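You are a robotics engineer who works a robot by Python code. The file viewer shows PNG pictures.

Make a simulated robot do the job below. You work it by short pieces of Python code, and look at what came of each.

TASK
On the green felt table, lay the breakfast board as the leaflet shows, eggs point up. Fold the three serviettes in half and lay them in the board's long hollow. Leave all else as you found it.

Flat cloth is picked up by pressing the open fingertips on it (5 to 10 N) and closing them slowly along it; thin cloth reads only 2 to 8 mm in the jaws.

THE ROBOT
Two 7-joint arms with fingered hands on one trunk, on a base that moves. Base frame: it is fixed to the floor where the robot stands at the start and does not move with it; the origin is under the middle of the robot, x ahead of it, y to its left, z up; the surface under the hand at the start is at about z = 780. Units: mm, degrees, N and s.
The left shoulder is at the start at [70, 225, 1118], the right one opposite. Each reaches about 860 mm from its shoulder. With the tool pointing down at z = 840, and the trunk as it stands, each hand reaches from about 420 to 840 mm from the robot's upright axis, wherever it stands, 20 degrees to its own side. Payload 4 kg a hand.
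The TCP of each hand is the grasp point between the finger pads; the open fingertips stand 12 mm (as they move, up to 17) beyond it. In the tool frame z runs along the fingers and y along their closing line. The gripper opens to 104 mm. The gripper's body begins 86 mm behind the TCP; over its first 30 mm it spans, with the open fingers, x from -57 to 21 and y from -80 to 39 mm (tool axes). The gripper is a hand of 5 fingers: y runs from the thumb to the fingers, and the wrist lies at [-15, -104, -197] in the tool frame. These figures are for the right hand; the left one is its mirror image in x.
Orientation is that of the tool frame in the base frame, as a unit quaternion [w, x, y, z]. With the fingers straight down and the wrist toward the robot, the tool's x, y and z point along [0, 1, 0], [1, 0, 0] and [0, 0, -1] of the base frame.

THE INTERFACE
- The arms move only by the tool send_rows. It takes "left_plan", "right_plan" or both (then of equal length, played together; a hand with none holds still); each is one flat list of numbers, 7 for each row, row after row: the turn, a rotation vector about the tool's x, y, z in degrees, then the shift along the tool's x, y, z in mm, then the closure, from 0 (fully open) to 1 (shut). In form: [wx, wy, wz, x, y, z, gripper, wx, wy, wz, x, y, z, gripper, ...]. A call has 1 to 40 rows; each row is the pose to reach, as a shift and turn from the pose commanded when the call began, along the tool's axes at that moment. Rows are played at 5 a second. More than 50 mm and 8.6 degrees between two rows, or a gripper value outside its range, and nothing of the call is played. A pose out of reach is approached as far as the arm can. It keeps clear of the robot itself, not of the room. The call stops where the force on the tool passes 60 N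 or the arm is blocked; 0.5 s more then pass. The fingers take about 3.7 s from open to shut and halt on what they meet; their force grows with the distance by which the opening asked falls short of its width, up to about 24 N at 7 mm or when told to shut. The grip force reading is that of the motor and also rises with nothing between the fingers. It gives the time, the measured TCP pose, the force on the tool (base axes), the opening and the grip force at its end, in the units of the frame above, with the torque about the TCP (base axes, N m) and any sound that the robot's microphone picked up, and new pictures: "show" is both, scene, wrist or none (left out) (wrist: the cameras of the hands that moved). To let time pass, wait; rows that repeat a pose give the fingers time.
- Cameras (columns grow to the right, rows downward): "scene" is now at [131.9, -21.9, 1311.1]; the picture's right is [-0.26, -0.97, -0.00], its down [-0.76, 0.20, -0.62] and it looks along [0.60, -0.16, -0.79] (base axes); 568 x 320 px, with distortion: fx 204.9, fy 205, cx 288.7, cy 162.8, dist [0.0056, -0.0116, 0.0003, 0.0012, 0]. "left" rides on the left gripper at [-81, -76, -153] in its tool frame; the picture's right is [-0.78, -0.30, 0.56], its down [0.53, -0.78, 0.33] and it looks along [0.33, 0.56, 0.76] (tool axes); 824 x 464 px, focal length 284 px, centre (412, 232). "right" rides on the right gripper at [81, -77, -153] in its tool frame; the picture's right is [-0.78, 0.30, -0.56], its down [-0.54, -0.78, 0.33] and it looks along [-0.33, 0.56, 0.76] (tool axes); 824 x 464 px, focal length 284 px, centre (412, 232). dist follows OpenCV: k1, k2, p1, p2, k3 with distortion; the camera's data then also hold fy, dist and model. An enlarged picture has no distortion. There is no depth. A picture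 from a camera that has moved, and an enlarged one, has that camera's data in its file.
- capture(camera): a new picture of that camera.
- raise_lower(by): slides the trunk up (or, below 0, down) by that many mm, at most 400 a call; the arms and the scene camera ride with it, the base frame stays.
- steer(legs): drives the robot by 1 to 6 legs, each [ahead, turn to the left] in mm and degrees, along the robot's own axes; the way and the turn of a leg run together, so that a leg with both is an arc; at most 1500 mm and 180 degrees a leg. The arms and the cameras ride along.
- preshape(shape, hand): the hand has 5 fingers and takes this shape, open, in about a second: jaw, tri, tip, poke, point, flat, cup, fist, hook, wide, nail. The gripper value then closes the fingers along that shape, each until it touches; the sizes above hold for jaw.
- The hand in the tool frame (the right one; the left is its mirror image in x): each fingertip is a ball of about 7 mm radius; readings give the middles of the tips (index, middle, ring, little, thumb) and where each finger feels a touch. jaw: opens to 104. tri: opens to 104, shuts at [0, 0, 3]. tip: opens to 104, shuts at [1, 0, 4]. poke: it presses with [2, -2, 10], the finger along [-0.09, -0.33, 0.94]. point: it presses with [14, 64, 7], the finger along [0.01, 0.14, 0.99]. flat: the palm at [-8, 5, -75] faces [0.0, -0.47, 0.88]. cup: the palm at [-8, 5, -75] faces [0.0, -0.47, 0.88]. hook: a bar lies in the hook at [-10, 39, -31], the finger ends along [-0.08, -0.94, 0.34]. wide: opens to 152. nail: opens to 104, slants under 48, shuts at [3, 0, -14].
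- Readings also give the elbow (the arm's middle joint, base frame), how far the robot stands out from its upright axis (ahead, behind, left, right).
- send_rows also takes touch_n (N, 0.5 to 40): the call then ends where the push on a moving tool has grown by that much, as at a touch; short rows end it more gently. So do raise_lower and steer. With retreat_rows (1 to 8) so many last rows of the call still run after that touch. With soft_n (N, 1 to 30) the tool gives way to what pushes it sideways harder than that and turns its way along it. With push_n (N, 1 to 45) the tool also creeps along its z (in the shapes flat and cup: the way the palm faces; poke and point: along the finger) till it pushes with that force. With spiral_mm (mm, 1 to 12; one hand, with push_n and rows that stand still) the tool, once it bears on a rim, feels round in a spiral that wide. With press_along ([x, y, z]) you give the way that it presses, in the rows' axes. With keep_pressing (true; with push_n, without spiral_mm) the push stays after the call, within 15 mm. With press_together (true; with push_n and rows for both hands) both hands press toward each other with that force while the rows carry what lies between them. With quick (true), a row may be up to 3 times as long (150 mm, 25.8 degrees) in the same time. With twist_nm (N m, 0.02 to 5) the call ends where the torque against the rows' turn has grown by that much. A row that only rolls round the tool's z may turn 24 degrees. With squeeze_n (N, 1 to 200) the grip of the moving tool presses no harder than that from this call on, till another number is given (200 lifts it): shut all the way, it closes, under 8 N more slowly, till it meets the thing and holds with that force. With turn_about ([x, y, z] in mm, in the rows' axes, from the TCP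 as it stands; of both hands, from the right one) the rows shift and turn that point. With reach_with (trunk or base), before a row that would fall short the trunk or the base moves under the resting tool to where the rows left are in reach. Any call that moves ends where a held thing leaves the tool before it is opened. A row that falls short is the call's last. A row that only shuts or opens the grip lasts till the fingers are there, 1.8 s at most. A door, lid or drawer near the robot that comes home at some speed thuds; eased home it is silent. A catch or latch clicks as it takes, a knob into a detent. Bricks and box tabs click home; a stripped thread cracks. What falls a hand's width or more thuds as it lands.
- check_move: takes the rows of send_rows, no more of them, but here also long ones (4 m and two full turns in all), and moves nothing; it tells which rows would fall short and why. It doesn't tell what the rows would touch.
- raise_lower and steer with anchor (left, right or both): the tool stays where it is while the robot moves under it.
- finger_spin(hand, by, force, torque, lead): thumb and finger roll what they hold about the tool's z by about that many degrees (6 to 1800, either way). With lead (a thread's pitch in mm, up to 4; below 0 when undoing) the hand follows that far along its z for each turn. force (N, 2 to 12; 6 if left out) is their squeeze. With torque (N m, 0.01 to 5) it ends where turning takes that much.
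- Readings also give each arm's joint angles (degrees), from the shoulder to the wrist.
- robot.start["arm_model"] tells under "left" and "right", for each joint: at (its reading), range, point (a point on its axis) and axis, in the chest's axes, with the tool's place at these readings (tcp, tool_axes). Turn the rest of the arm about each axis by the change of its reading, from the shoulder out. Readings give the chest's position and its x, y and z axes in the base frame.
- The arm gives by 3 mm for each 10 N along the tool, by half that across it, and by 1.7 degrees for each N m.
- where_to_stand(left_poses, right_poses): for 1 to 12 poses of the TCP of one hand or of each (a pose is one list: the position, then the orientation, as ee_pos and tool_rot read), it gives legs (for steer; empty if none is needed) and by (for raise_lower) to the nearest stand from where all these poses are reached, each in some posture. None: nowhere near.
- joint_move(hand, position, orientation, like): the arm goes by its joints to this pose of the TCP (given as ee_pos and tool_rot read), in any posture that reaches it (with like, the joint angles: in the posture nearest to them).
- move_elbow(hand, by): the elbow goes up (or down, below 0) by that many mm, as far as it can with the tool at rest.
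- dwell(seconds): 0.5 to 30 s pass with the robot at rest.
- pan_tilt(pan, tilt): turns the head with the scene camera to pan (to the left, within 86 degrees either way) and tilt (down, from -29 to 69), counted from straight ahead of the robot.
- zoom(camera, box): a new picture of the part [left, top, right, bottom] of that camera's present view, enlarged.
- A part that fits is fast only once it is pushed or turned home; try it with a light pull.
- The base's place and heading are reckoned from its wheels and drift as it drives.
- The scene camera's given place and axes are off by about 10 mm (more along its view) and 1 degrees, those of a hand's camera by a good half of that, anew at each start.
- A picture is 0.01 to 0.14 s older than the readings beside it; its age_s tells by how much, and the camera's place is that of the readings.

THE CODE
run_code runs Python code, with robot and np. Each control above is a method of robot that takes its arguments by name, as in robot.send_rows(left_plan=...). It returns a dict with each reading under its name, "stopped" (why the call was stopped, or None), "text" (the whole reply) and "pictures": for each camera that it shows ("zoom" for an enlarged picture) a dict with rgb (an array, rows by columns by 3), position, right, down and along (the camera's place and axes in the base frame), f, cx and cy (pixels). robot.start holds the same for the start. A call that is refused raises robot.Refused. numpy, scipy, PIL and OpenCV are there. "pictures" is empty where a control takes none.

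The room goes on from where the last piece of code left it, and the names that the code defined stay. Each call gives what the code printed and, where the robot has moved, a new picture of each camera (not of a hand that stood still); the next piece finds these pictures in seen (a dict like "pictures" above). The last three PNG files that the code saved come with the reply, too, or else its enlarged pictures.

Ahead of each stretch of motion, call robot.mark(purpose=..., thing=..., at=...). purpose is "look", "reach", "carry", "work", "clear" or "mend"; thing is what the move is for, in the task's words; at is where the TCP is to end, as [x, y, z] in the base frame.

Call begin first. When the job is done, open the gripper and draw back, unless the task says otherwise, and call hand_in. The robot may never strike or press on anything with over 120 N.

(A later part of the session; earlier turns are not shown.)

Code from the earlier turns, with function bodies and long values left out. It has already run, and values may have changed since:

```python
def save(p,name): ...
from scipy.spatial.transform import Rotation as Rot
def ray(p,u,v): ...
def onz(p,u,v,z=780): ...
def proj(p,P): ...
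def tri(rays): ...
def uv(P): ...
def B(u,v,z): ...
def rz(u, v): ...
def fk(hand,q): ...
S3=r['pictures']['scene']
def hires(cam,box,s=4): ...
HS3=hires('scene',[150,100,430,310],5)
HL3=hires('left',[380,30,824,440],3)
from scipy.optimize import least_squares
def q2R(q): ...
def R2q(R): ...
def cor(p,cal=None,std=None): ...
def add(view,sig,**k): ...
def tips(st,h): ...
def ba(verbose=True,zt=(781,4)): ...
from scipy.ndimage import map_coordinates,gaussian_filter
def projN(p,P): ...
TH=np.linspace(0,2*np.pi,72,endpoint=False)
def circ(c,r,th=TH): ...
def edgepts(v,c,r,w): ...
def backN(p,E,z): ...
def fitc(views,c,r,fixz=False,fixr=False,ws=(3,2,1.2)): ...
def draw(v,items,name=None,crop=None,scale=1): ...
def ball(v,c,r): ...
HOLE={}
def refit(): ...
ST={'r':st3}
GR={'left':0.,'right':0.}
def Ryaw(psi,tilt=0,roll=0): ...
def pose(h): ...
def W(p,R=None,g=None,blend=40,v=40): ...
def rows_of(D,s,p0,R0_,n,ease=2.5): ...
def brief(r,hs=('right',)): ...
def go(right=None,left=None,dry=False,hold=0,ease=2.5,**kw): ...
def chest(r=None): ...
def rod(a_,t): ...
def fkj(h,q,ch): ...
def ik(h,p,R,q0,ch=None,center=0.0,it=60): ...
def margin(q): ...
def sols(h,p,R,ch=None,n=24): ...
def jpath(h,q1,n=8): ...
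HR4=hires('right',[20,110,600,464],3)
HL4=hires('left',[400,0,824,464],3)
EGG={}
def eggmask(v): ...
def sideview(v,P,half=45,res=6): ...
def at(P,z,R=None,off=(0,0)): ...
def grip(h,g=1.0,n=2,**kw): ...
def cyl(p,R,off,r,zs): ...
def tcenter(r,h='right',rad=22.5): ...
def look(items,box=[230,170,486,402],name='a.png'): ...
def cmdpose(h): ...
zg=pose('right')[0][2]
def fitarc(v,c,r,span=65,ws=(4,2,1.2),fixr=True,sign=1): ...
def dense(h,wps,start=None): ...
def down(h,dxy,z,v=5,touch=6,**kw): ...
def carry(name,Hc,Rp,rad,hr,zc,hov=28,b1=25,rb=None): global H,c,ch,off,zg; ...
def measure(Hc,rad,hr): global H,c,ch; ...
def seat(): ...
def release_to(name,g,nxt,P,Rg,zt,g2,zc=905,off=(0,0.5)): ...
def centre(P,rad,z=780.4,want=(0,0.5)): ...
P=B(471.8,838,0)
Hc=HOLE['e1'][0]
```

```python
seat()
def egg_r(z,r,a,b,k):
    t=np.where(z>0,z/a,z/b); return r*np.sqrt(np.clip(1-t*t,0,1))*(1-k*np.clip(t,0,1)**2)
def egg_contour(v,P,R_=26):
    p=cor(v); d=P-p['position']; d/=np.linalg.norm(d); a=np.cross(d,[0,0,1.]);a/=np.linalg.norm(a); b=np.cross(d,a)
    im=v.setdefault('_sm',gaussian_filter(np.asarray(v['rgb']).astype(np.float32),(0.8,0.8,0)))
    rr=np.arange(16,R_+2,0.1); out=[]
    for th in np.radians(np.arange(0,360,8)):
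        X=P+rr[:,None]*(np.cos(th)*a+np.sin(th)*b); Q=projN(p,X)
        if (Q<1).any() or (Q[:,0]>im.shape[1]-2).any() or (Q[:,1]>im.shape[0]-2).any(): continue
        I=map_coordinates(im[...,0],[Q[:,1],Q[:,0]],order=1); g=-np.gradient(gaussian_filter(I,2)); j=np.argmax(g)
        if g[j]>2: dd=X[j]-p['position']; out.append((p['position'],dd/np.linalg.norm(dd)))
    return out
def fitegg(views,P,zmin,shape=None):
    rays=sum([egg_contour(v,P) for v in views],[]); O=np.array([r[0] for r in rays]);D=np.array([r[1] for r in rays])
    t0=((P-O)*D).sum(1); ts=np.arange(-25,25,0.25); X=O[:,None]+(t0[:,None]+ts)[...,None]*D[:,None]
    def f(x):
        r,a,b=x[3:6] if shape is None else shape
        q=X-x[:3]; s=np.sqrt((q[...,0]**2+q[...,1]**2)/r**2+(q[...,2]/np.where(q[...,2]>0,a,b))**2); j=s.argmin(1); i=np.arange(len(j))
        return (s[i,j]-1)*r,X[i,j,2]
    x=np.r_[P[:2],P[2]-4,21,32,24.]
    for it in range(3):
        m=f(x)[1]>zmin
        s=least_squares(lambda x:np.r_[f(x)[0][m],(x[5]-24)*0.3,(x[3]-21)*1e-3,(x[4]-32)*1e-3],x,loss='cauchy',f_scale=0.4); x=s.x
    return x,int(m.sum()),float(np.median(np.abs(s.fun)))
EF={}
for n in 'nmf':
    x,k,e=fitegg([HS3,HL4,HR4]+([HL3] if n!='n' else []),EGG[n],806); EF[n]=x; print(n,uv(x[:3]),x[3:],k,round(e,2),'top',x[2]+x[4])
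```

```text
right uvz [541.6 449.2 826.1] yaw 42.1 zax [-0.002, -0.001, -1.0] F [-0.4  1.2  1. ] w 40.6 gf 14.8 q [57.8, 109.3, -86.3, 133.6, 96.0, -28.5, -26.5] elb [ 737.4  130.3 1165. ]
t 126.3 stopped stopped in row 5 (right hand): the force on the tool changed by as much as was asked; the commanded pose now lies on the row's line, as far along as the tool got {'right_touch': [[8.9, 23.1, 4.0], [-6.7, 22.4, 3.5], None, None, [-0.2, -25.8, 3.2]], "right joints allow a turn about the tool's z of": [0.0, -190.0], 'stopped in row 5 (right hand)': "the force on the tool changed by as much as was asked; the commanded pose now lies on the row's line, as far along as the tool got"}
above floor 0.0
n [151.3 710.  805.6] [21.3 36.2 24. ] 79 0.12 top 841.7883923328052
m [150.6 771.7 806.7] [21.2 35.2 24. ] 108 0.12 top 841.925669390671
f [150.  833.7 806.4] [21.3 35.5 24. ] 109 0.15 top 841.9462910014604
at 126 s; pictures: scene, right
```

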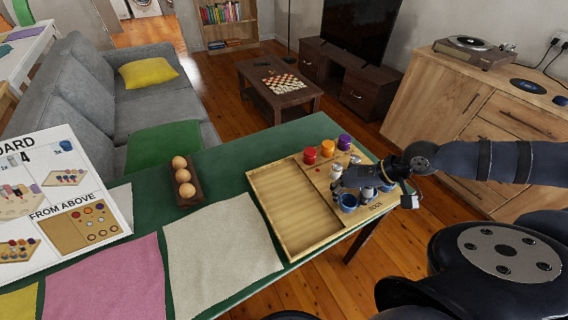

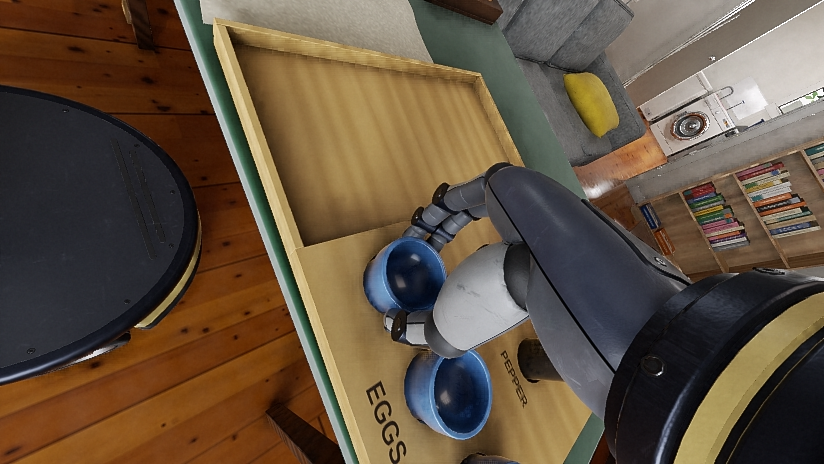

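```python
P=EF['n'][:3]
release_to('egg cup',0.34,'egg',P,Ryaw(55),819,0.42,zc=890,off=(0,1.0))
def eggwire(x): return [circ([x[0],x[1],x[2]+z],x[3]*np.sqrt(1-(z/x[4])**2),TH[::2]) for z in (0,15,28)]
H=look(eggwire(EF['n']))
x,k,e=fitegg([H],P+[0,0,8],806,shape=EF['n'][3:]); p,R=pose('right'); print(uv(x[:3]),k,e,R.T@(EF['n'][:3]-p)); print(ST['r']['right_fingertips'])
```

```text
right uvz [541.7 449.2 825.6] yaw 42.1 zax [-0.001, -0.004, -1.0] F [-0.6  1.5 -0.3] w 68.8 gf 0.1 q [57.8, 109.2, -86.3, 133.6, 95.9, -28.5, -26.4] elb [ 737.4  130.3 1165. ]
t 127.8 stopped None {'left_mean force': [-1.23, -1.42, 0.04], 'right_mean force': [1.54, 0.1, -0.03], "right joints allow a turn about the tool's z of": [0.0, -190.0]}
[[8.8, 40.7, 3.8], [-7.6, 41.9, 4.1], [-25.1, -7.0, -57.2], [-36.9, -8.5, -63.7], [-0.3, -43.1, 3.3]]
right uvz [151.5 709.  819.9] yaw 54.8 zax [-0.001, 0.004, -1.0] F [-0.5  0.9  3.5] w 61.4 gf 0.1 q [67.7, 20.3, -75.3, 84.3, 63.7, -57.2, 8.0] elb [ 508.8  496.6 1002. ]
t 132.3 stopped None {'right_touch': [None, [-12.0, 37.1, 12.0], None, None, None], "right joints allow a turn about the tool's z of": [140.0, -80.0]}
[150.6 709.7 805.6] 27 0.06212511178377461 [-0.7  0.7 14.3]
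[[9.1, 38.2, 4.2], [-7.7, 38.0, 4.1], [-25.4, -6.5, -56.5], [-37.1, -7.9, -62.6], [1.1, -39.8, 3.0]]
at 132 s; pictures: scene, right, a.png
```

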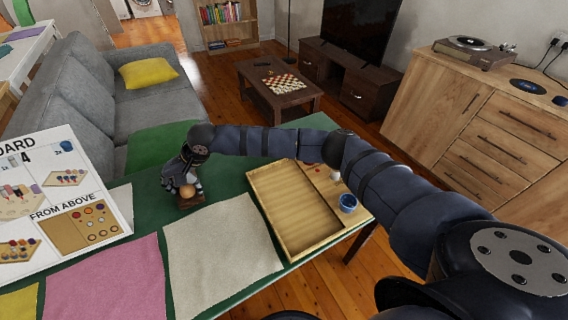

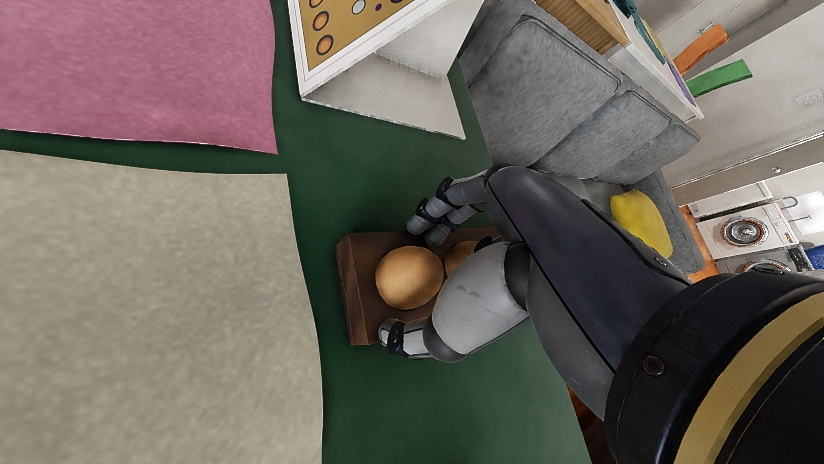

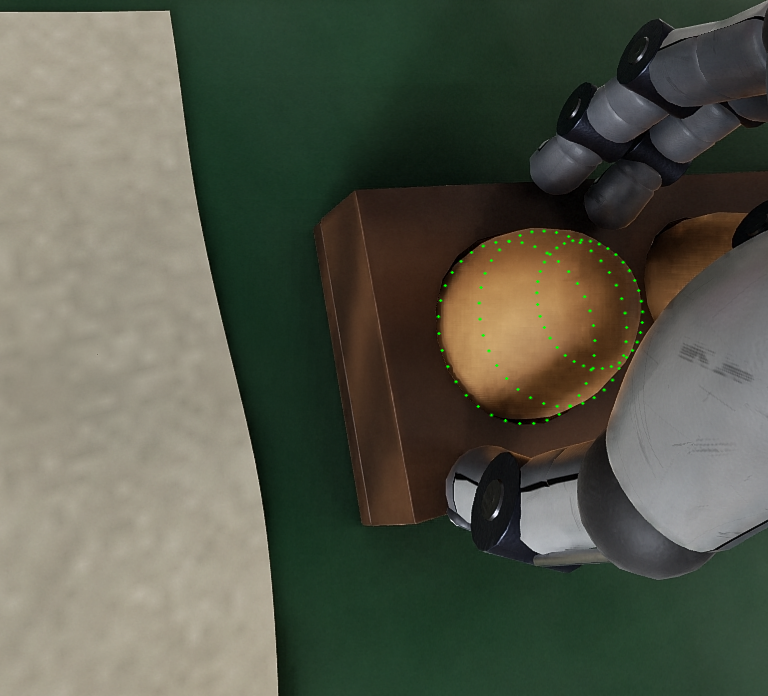

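```python
p,R=cmdpose('right'); print(uv(p)); dz=821.0-p[2]
r=robot.send_rows(show='none',right_plan=[0,0,0,0,0,-float(dz),0.45]+[0,0,0,0,0,-float(dz),1.0]*3,squeeze_n=6); ST['r']=r; GR['right']=1.0; brief(r); print(r['right_fingertips'])
H=look(eggwire(EF['n']))
```

```text
[152.2 709.4 817.8]
right uvz [152.4 709.2 820.6] yaw 54.7 zax [0.004, -0.003, -1.0] F [-0.6 -0.3 -0.6] w 45.4 gf 5.9 q [67.9, 20.3, -75.2, 84.2, 64.0, -57.7, 7.9] elb [ 508.8  496.6 1003. ]
t 133.1 stopped stopped in row 2 (right hand): the held thing left the tool; the commanded pose is now the measured one {"right joints allow a turn about the tool's z of": [140.0, -80.0], 'stopped in row 2 (right hand)': 'the held thing left the tool; the commanded pose is now the measured one'}
[[9.0, 29.7, 3.0], [-8.3, 29.4, 2.7], [-24.7, -6.6, -59.1], [-35.4, -8.2, -65.4], [0.0, -25.7, 3.1]]
at 133 s; pictures: scene, right, a.png
```

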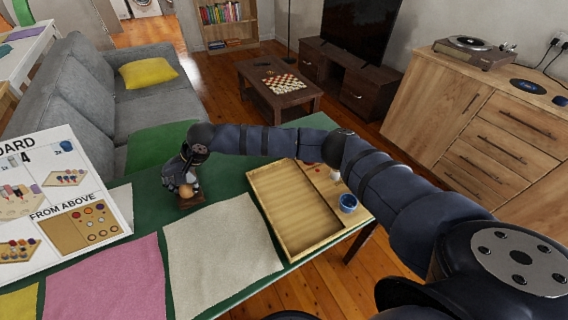

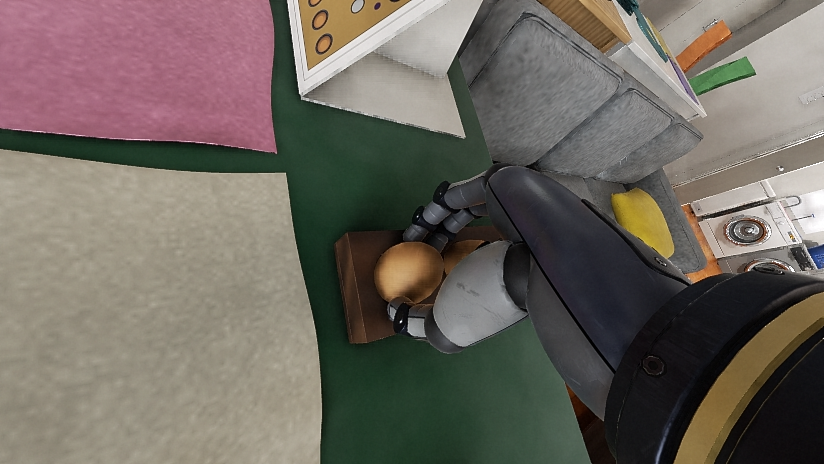

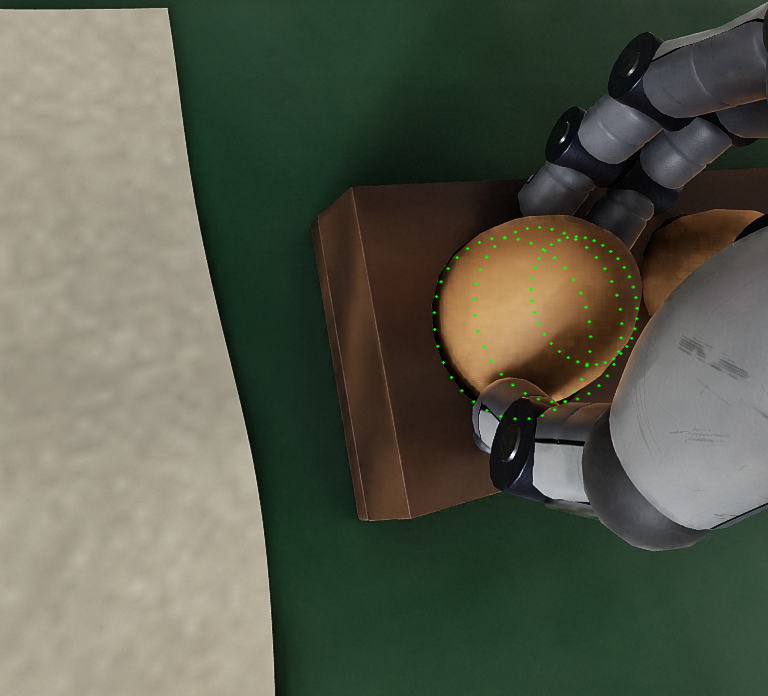

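```python
print(r['text'][:900])
r=grip('right',1.0,2,squeeze_n=6)
H=look(eggwire(EF['n']))
```

```text
time_s: 133.1
left_ee_pos: [547.7, -42.8, 1040.2]
left_tool_rot: [0.001, 0.793, 0.609, 0.001]
left_wrist_force: [1.0, -0.7, 2.5]
left_ft_torque: [0.25, 0.37, 0.17]
left_gripper_width: 103.7
left_gripper_force: 0.2
left_shape: jaw
left_fingertips: [[-6.3, 58.0, 3.4], [11.1, 59.2, 4.1], [27.9, 59.8, -0.3], [42.2, 57.1, -19.2], [1.1, -58.8, 2.6]]
left_joint angles: [100.4, 79.4, -73.0, 134.8, -99.6, 86.3, -125.8]
left_elbow: [347.0, 274.0, 1137.0]
right_ee_pos: [645.6, -330.8, 820.6]
right_tool_rot: [-0.001, 0.425, 0.905, -0.002]
right_wrist_force: [-0.1, 0.6, -0.6]
right_ft_torque: [-0.28, -0.01, 0.0]
right_gripper_width: 45.4
right_gripper_force: 5.9
right_shape: tri
right_fingertips: [[9.0, 29.7, 3.0], [-8.3, 29.4, 2.7], [-24.7, -6.6, -59.1], [-35.4, -8.2, -65.4], [0.0, -25.7, 3.1]]
right_joint angles: [67.9, 20.3, -75.2, 84.2, 64.0, -57.7, 7.9]
right_elbow: [348.0, -620.0, 1003.0]
right
right uvz [152.1 709.4 821.6] yaw 54.8 zax [0.002, -0.0, -1.0] F [-0.8 -0.   0.3] w 35.0 gf 6.1 q [68.0, 20.3, -75.2, 84.2, 64.0, -57.7, 7.9] elb [ 508.8  496.6 1003. ]
t 134.0 stopped None {'left_mean force': [1.11, -0.84, 2.47], 'right_mean force': [0.06, 0.79, -0.23], 'right_touch': [[6.9, 20.7, 3.5], [-5.7, 20.0, 4.6], None, None, [-0.2, -18.2, 4.3]], "right joints allow a turn about the tool's z of": [140.0, -80.0]}
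[[8.3, 25.0, 4.4], [-8.6, 25.4, 4.1], [-24.9, -5.9, -65.3], [-37.1, -4.6, -70.3], [-0.2, -24.1, 2.3]]
at 134 s; pictures: scene, right, a.png
```

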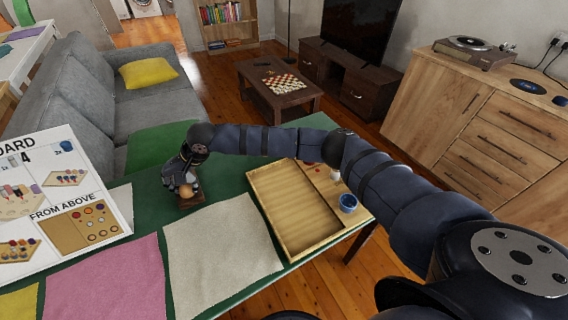

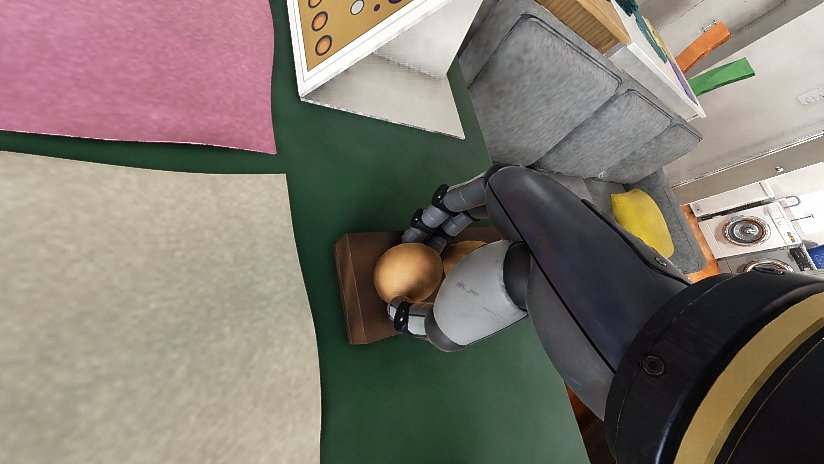

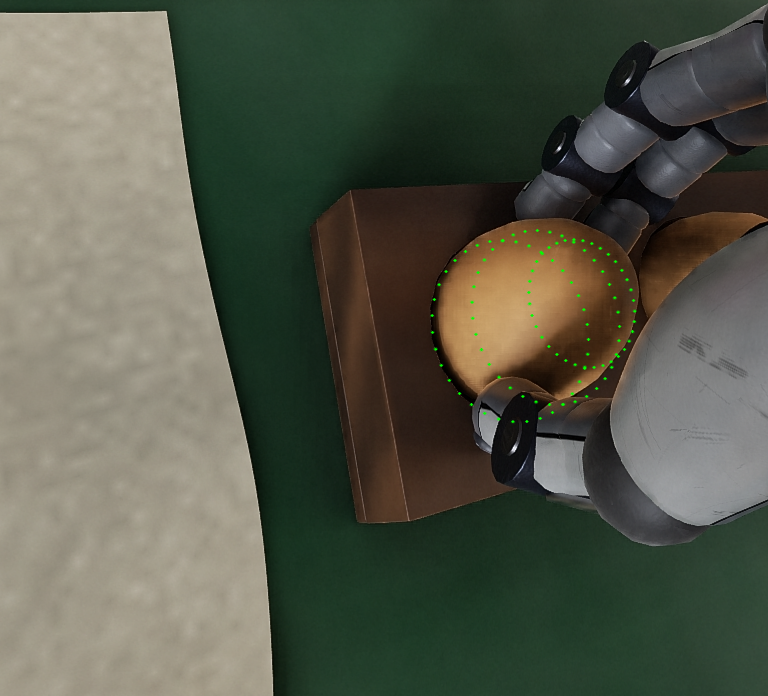

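```python
def carry_egg(Hc,Rp,offe):
    global zg
    p0,_=pose('right'); zg=p0[2]
    robot.mark(purpose='carry',thing='egg',at=list(at(Hc,843)))
    go(right=[W(at(p0,903),None,None,blend=35,v=18),W(at(Hc,903,Rp,offe),Rp,blend=22,v=36),W(at(Hc,873,Rp,offe),Rp,v=15)])
    print(ST['r']['right_fingertips'])
Hc=HOLE['e3'][0]
carry_egg(Hc,Ryaw(35),(-0.5,2))
H=hires('right',[280,170,486,402],4);H['stand']=3
u0,v0=proj(cor(S3),at(Hc,850)); HSe=hires('scene',[u0-47,v0-40,u0+47,v0+40],6);HSe['stand']=3
draw(H,[circ(at(Hc,831),25)],'a.png'); draw(HSe,[circ(at(Hc,831),25)],'b.png');
```

```text
right uvz [692.7 443.3 873.7] yaw 34.9 zax [0.006, -0.002, -1.0] F [ 0.8 -0.5  0.7] w 34.5 gf 6.3 q [67.4, 118.6, -86.6, 113.1, 125.8, -45.4, -57.7] elb [ 719.6   76.9 1174. ]
t 139.4 stopped None {'right_touch': [[8.0, 18.8, 4.3], [-6.2, 19.2, 3.7], None, None, [0.2, -18.5, 3.9]], "right joints allow a turn about the tool's z of": [30.0, -130.0]}
[[8.9, 24.1, 3.6], [-8.4, 24.7, 4.7], [-24.4, -4.5, -64.9], [-37.1, -4.6, -70.3], [-0.2, -24.1, 2.3]]
at 139 s; pictures: scene, right, a.png, b.png
```

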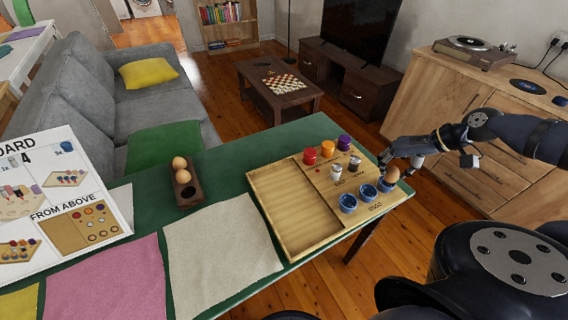

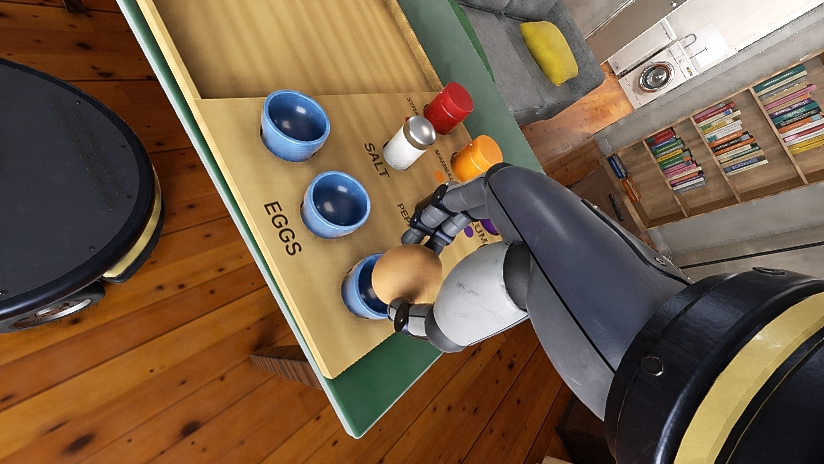

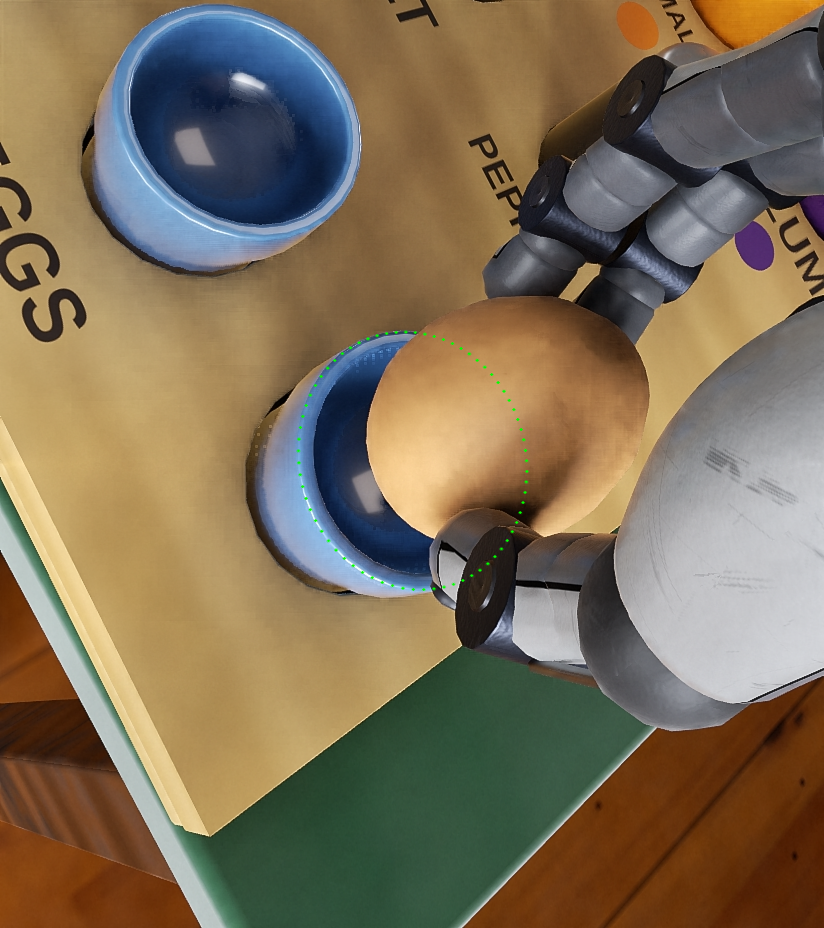

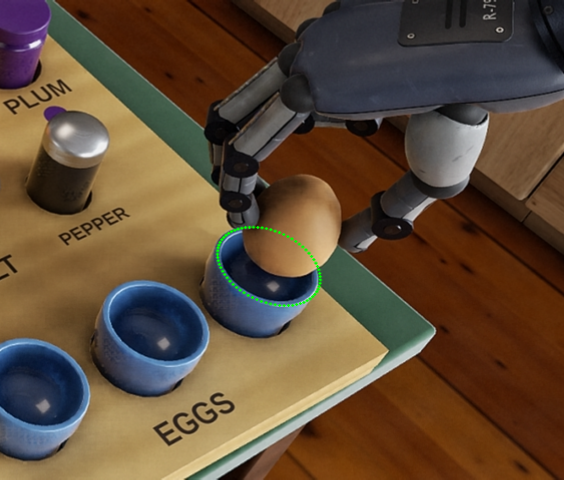

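```python
def eggS(X,x):
    ax=np.array([x[3],x[4],1.]);ax/=np.linalg.norm(ax); q=X-x[:3]; z=q@ax; rr=np.sqrt(np.maximum((q*q).sum(-1)-z*z,0))
    return np.sqrt(rr**2/x[5]**2+(z/np.where(z>0,x[6],x[7]))**2)
def egg_sil(v,x,n=60):
    p=cor(v); d=x[:3]-p['position']; L=np.linalg.norm(d); d/=L; a=np.cross(d,[0,0,1.]);a/=np.linalg.norm(a); b=np.cross(d,a)
    th=np.linspace(0,2*np.pi,n,endpoint=False); N=np.cos(th)[:,None]*a+np.sin(th)[:,None]*b; lo=np.full(n,8.);hi=np.full(n,45.); ts=np.arange(-35,35,0.5)
    for i in range(12):
        m=(lo+hi)/2; D=x[:3]+m[:,None]*N-p['position']; D/=np.linalg.norm(D,axis=1)[:,None]
        ins=eggS(p['position']+(L+ts)[None,:,None]*D[:,None],x).min(1)<1; lo=np.where(ins,m,lo);hi=np.where(ins,hi,m)
    return x[:3]+lo[:,None]*N,N
def fit_egg2(views,x,free_shape=False,zmin=None,ws=(4,2.5,1.5)):
    x=np.array(x,float); x00=x.copy()
    for w in ws:
        O=[];D=[]
        for v in views:
            p=cor(v); im=v.setdefault('_sm',gaussian_filter(np.asarray(v['rgb']).astype(np.float32),(0.8,0.8,0)))
            C,N=egg_sil(v,x); ds=np.arange(-w,w,0.1); X=C[:,None]+ds[None,:,None]*N[:,None]; Q=projN(p,X)
            I=np.stack([map_coordinates(im[...,k],[Q[...,1],Q[...,0]],order=1,mode='nearest') for k in range(3)],-1)
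            G=np.linalg.norm(np.gradient(I,axis=1),axis=-1); j=G.argmax(1)
            for i in range(len(j)):
                ins=I[i,max(j[i]-8,0)]
                if G[i,j[i]]>1.2 and ins[0]>ins[2]*1.4 and ins[0]>45:
                    dd=X[i,j[i]]-p['position']; O.append(p['position']);D.append(dd/np.linalg.norm(dd))
        O=np.array(O);D=np.array(D); X=O[:,None]+(((x[:3]-O)*D).sum(1)[:,None]+np.arange(-30,30,0.25))[...,None]*D[:,None]
        if zmin is not None:
            j=eggS(X,x).argmin(1); X=X[X[np.arange(len(j)),j,2]>zmin]
        sg=3. if free_shape else 0.1
        s=least_squares(lambda y:np.r_[(eggS(X,y).min(1)-1)*21,(y[5:]-x00[5:])/sg*0.3],x,loss='cauchy',f_scale=0.3); x=s.x
    print('egg',uv(x[:3]),'tilt u,v deg',np.degrees(np.arctan(uv(np.array([x[3],x[4],0]))[:2])),'shape',x[5:],len(X),round(float(np.median(np.abs(s.fun))),2))
    return x
p,R=pose('right')
xe=fit_egg2([H,HSe],np.r_[p+R@[-0.5,2,12],0,0,21.3,33,23],free_shape=True); print('in tool',R.T@(xe[:3]-p))
cc,r_,e=fitc([H,HSe],at(Hc,831),25,fixr=True,ws=(1.5,1)); print('cup',uv(cc),e)
draw(H,[egg_sil(H,xe)[0]],'a.png'); draw(HSe,[egg_sil(HSe,xe)[0]],'b.png',scale=1.5);
```

```text
egg [691.2 445.3 858.6] tilt u,v deg [-2.6  4.2] shape [21.  34.8 23.7] 101 0.1
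in tool [ 0.1  2.6 15.1]
cup [691.3 445.9 831.2] 0.2826393964403735
at 139 s; pictures: a.png, b.png
```

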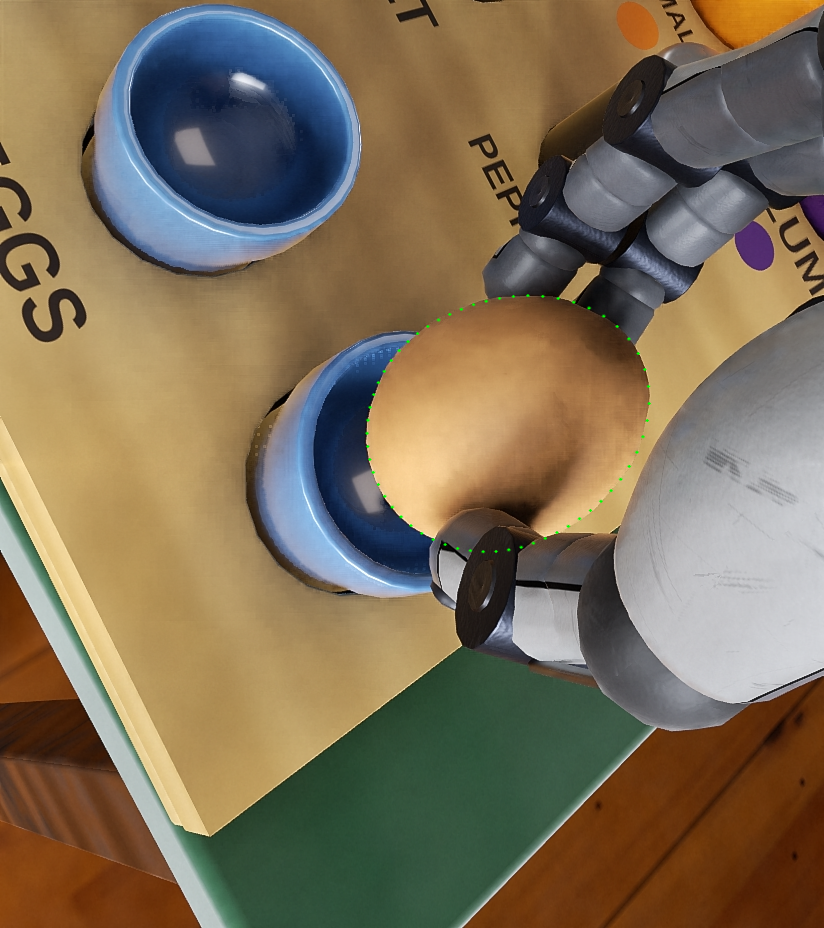

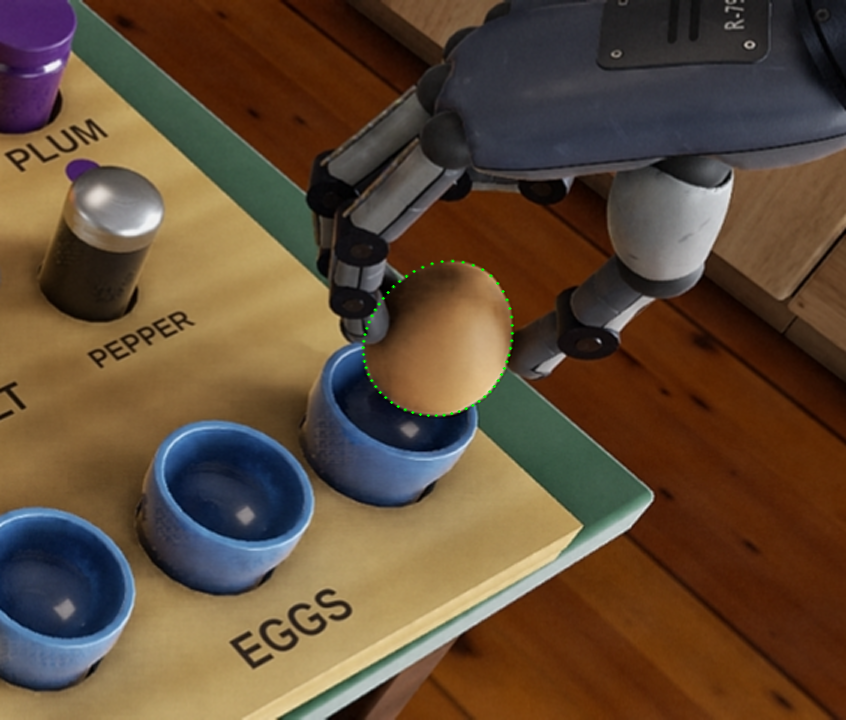

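```python
def lower_egg(xe,cc,zc_end=826.5,touch=6):
    pm,R=pose('right'); p,_=cmdpose('right'); ax=np.array([xe[3],xe[4],1.]);ax/=np.linalg.norm(ax)
    rv=np.cross(ax,[0,0,1.]); e=xe[:3]-pm; dz=zc_end-xe[2]; n=int(np.ceil(abs(dz)/3.5)); rows=[]
    for k in range(1,n+1):
        f=min(1,k/3); Q=Rot.from_rotvec(rv*f).as_matrix()
        d=np.array([(cc[0]-xe[0])*f,(cc[1]-xe[1])*f,dz*k/n])+e-Q@e
        rows+=[round(float(t),2) for t in np.r_[np.degrees(R.T@rv*f),R.T@d,GR['right']]]
    r=robot.send_rows(show='none',right_plan=rows,touch_n=touch); ST['r']=r; brief(r)
    p2,R2=pose('right'); print('egg centre now',uv(p2+R2@R.T@e), 'tips z',tips(r,'right')[[0,1,4],2])
    return p2+R2@R.T@e
en=lower_egg(xe,cc)
H=hires('right',[280,170,486,402],4);H['stand']=3
HSe=hires('scene',[u0-47,v0-40,u0+47,v0+40],6);HSe['stand']=3
xe2=fit_egg2([H,HSe],np.r_[en,0,0,xe[5:]],zmin=832)
draw(H,[egg_sil(H,xe2)[0]],'a.png'); draw(HSe,[egg_sil(HSe,xe2)[0]],'b.png',scale=1.5);
```

```text
right uvz [692.4 442.8 844.5] yaw 35.0 zax [-0.045, 0.074, -0.996] F [ 2.8 -1.6  5.6] w 33.3 gf 5.8 q [73.1, 118.2, -97.4, 110.8, 132.3, -40.7, -68.6] elb [ 720.7   73.  1156. ]
t 141.8 stopped None {'right_touch': [[8.2, 19.0, 4.3], [-6.6, 20.3, 4.0], None, None, [0.3, -18.8, 5.2]], "right joints allow a turn about the tool's z of": [30.0, -150.0]}
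egg centre now [690.1 445.9 829.7] tips z [843.  842.  840.1]
egg [689.6 445.6 830.5] tilt u,v deg [2.3 1.1] shape [21.  34.8 23.7] 54 0.09
at 142 s; pictures: scene, right, a.png, b.png
```

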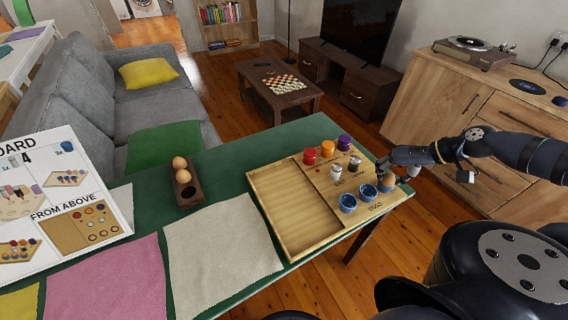

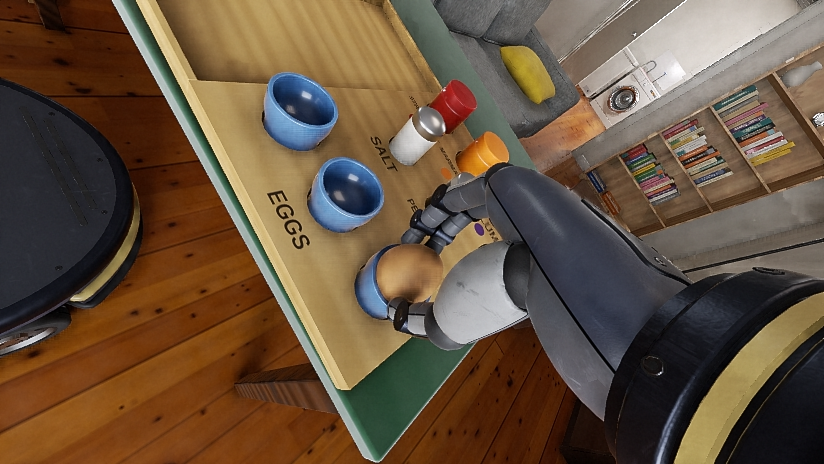

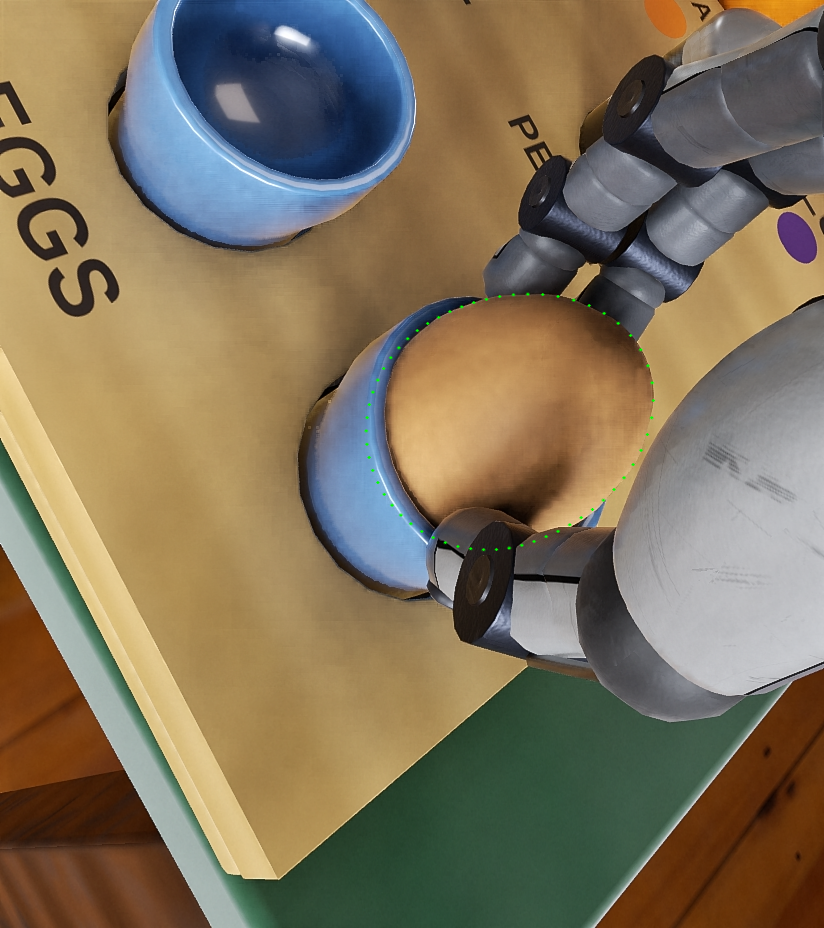

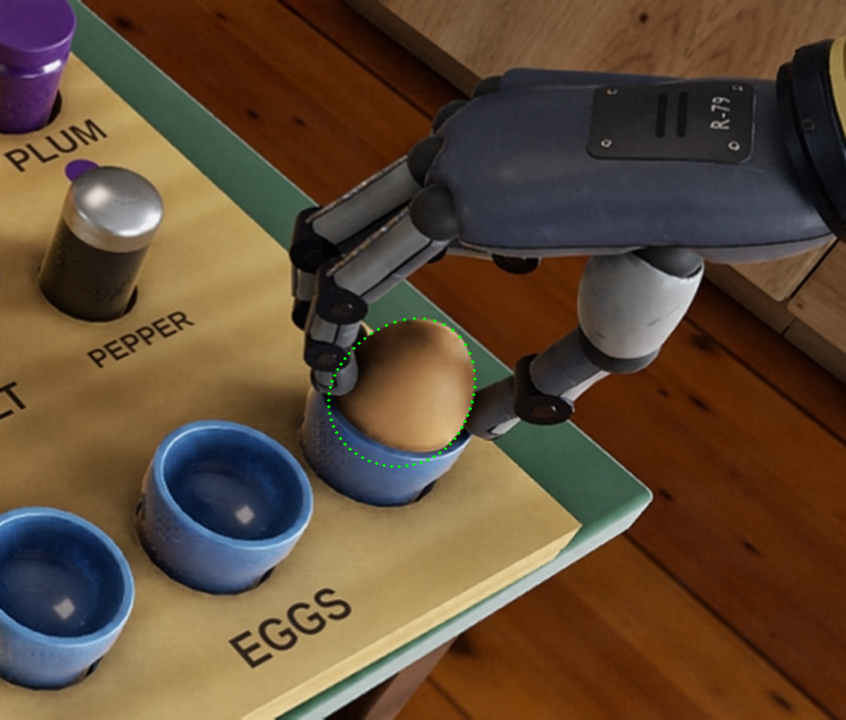

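```python
def release_egg(nxtP=None,Rg=None):
    pm,R=pose('right'); p,_=cmdpose('right'); d=R.T@(pm+[0,0,0.5]-p)
    robot.mark(purpose='clear',thing='egg',at=list(at(pm,900)))
    r=robot.send_rows(show='none',right_plan=[0,0,0,*[float(t) for t in d],0.62]+[0,0,0,*[float(t) for t in d],0.42]); ST['r']=r; GR['right']=0.42; brief(r)
    if nxtP is not None:
        robot.mark(purpose='reach',thing='egg',at=list(at(nxtP,821)))
        go(right=[W(at(pm,903),None,None,blend=20,v=22),W(at(nxtP,895,Rg),Rg,blend=28,v=42),W(at(nxtP,821.5,Rg),Rg,v=16)])
P=EF['m'][:3]+B(-0.4,-0.2,0)
release_egg(P,Ryaw(55))
H=look(eggwire(EF['m']))
x,k,e=fitegg([H],P+[0,0,8],808,shape=EF['m'][3:]); p,R=pose('right'); print(uv(x[:3]),k,e,R.T@(EF['m'][:3]-p)); print(ST['r']['right_fingertips'])
```

```text
right uvz [692.3 443.1 844.8] yaw 35.0 zax [-0.049, 0.071, -0.996] F [ 1.4 -0.7 -2.1] w 61.8 gf 0.0 q [73.0, 118.2, -97.1, 110.9, 132.2, -41.0, -68.3] elb [ 720.7   73.  1157. ]
t 143.4 stopped None {"right joints allow a turn about the tool's z of": [30.0, -150.0]}
right uvz [150.9 772.8 819.8] yaw 54.9 zax [0.007, 0.003, -1.0] F [2.3 1.6 0.5] w 61.8 gf 0.0 q [70.4, 13.2, -73.6, 65.1, 71.2, -55.4, -6.2] elb [ 469.   509.8 1014. ]
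t 148.6 stopped None {'right_touch': [None, [-12.2, 37.7, 12.1], None, None, None], "right joints allow a turn about the tool's z of": [110.0, -40.0]}
[150.2 771.8 806.4] 27 0.07036511670814376 [ 1.2 -0.3 13. ]
[[9.2, 37.1, 4.4], [-8.0, 37.2, 4.1], [-25.2, -7.1, -56.2], [-36.2, -7.7, -62.4], [-0.1, -39.1, 3.3]]
at 149 s; pictures: scene, right, a.png
```

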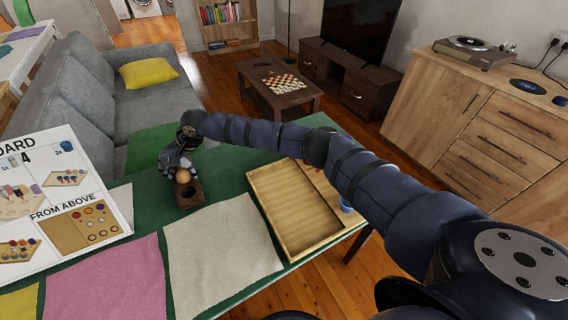

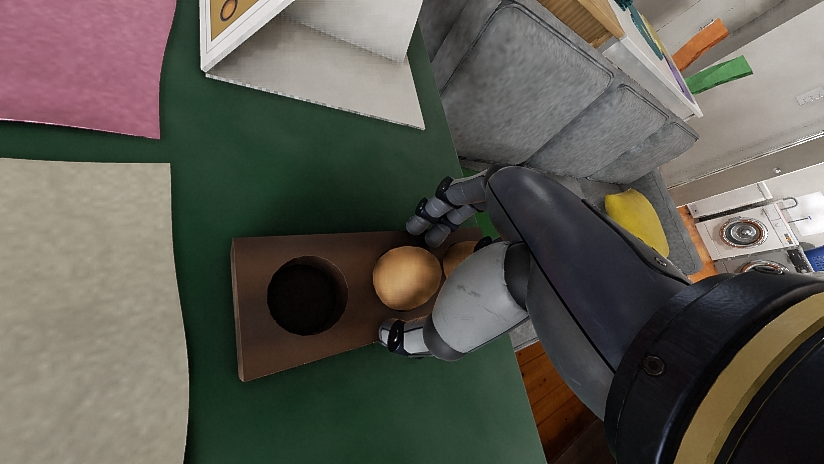

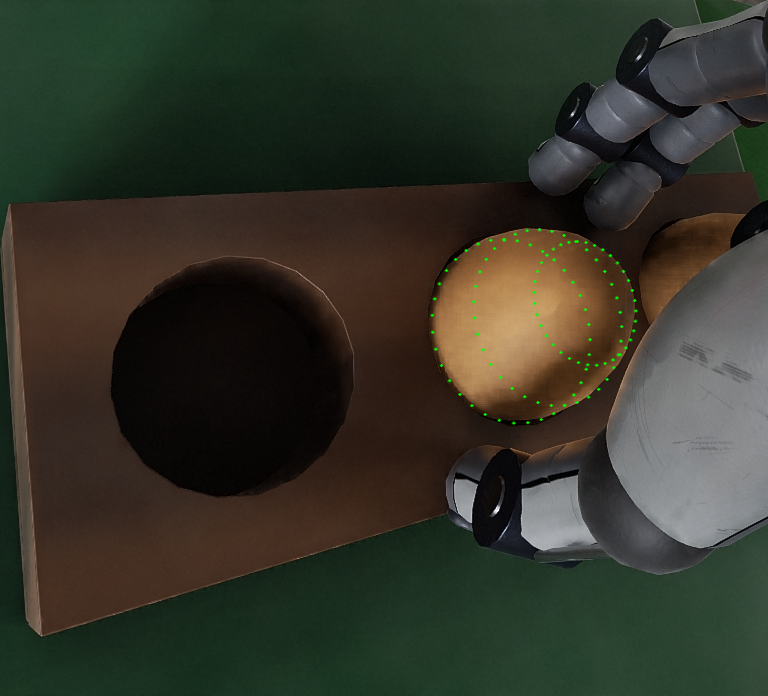

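```python
def cmdpose(h):
    def T(d):
        c=robot.check_move(**{h+'_plan':[0,0,0,*d,GR[h]]}); return np.array(c[h+' fingertips at the last pose, as now bent (base frame)'],float)
    p,R=pose(h); T0=T([0,0,0]); x=(T([1500,0,0])-T0).mean(0)/1500; y=(T([0,1500,0])-T0).mean(0)/1500
    A=np.array([x,y,np.cross(x,y)]).T; u_,_,vt=np.linalg.svd(A); A=u_@vt
    if np.degrees(Rot.from_matrix(R.T@A).magnitude())>4: print('cmd axes odd',A,R); A=R
    return (T0-np.array(ST['r'][h+'_fingertips'])@A.T).mean(0),A
p,R=cmdpose('right'); print(uv(p),np.degrees(Rot.from_matrix(pose('right')[1].T@R).as_rotvec()))
dz=821.5-p[2]
r=robot.send_rows(show='none',right_plan=[0,0,0,0.8,0,-float(dz),0.42]); ST['r']=r; brief(r)
r=grip('right',1.0,2,squeeze_n=6)
assert sum(t is not None for t in r['right_touch'])==3 and r['right_gripper_force']>4
Hc=HOLE['e2'][0]
carry_egg(Hc,Ryaw(38),(0,0))
def see_egg():
    global H,HSe,xe,cc,u0,v0
    H=hires('right',[280,170,486,402],4);H['stand']=3
    u0,v0=proj(cor(S3),at(Hc,850)); HSe=hires('scene',[u0-47,v0-40,u0+47,v0+40],6);HSe['stand']=3
    p,R=pose('right')
    xe=fit_egg2([H,HSe],np.r_[p+R@[0,0,15],0,0,21.0,34.8,23.7]); print('in tool',R.T@(xe[:3]-p))
    cc,r_,e=fitc([H,HSe],at(Hc,831),25,fixr=True,fixz=True,ws=(1.5,1)); print('cup',uv(cc),e)
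    draw(H,[egg_sil(H,xe)[0],circ(cc,25)],'a.png'); draw(HSe,[egg_sil(HSe,xe)[0],circ(cc,25)],'b.png',scale=1.5)
see_egg()
```

```text
[150.9 772.5 819.6] [-0.   0.1  0.1]
right uvz [150.5 772.  821. ] yaw 54.9 zax [0.007, 0.003, -1.0] F [ 0.4  1.1 -1.8] w 61.8 gf 0.0 q [70.5, 13.2, -73.6, 65.4, 71.1, -55.6, -5.9] elb [ 469.   509.8 1014. ]
t 149.2 stopped None {"right joints allow a turn about the tool's z of": [110.0, -40.0]}
right uvz [150.4 771.9 821.2] yaw 54.9 zax [0.007, 0.003, -1.0] F [ 0.6  1.3 -2. ] w 32.9 gf 6.1 q [70.5, 13.2, -73.6, 65.4, 71.1, -55.7, -5.9] elb [ 469.   509.8 1014. ]
t 151.3 stopped None {'left_mean force': [-0.06, -1.44, 2.18], 'right_mean force': [0.95, -0.7, -1.87], 'right_touch': [[7.0, 17.0, 5.2], [-5.9, 17.2, 5.2], None, None, [1.6, -20.6, 4.3]], "right joints allow a turn about the tool's z of": [110.0, -40.0]}
[[9.7, 22.1, 4.1], [-9.5, 22.1, 3.2], [-24.7, -6.0, -60.1], [-36.4, -6.5, -67.5], [-0.2, -26.0, 2.5]]
right uvz [616.4 447.  872.9] yaw 38.0 zax [0.002, -0.001, -1.0] F [ 0.4  0.2 -1.8] w 30.6 gf 5.7 q [63.7, 117.7, -83.4, 125.7, 116.9, -39.0, -44.8] elb [ 721.7   84.7 1180. ]
t 156.4 stopped None {'right_touch': [[7.4, 15.7, 5.2], [-6.4, 13.0, 3.6], None, None, [0.6, -19.9, 4.2]], "right joints allow a turn about the tool's z of": [20.0, -170.0]}
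[[8.8, 20.1, 4.3], [-8.8, 19.4, 2.8], [-24.3, -3.9, -65.5], [-36.8, -6.3, -70.1], [-0.2, -25.5, 2.5]]
egg [614.5 446.  852.4] tilt u,v deg [ 1.2 -1. ] shape [21.  34.8 23.7] 99 0.11
in tool [ 2.1  0.5 20.5]
cup [616.5 447.2 831. ] 0.21554966641404505
at 156 s; pictures: scene, right, a.png, b.png
```

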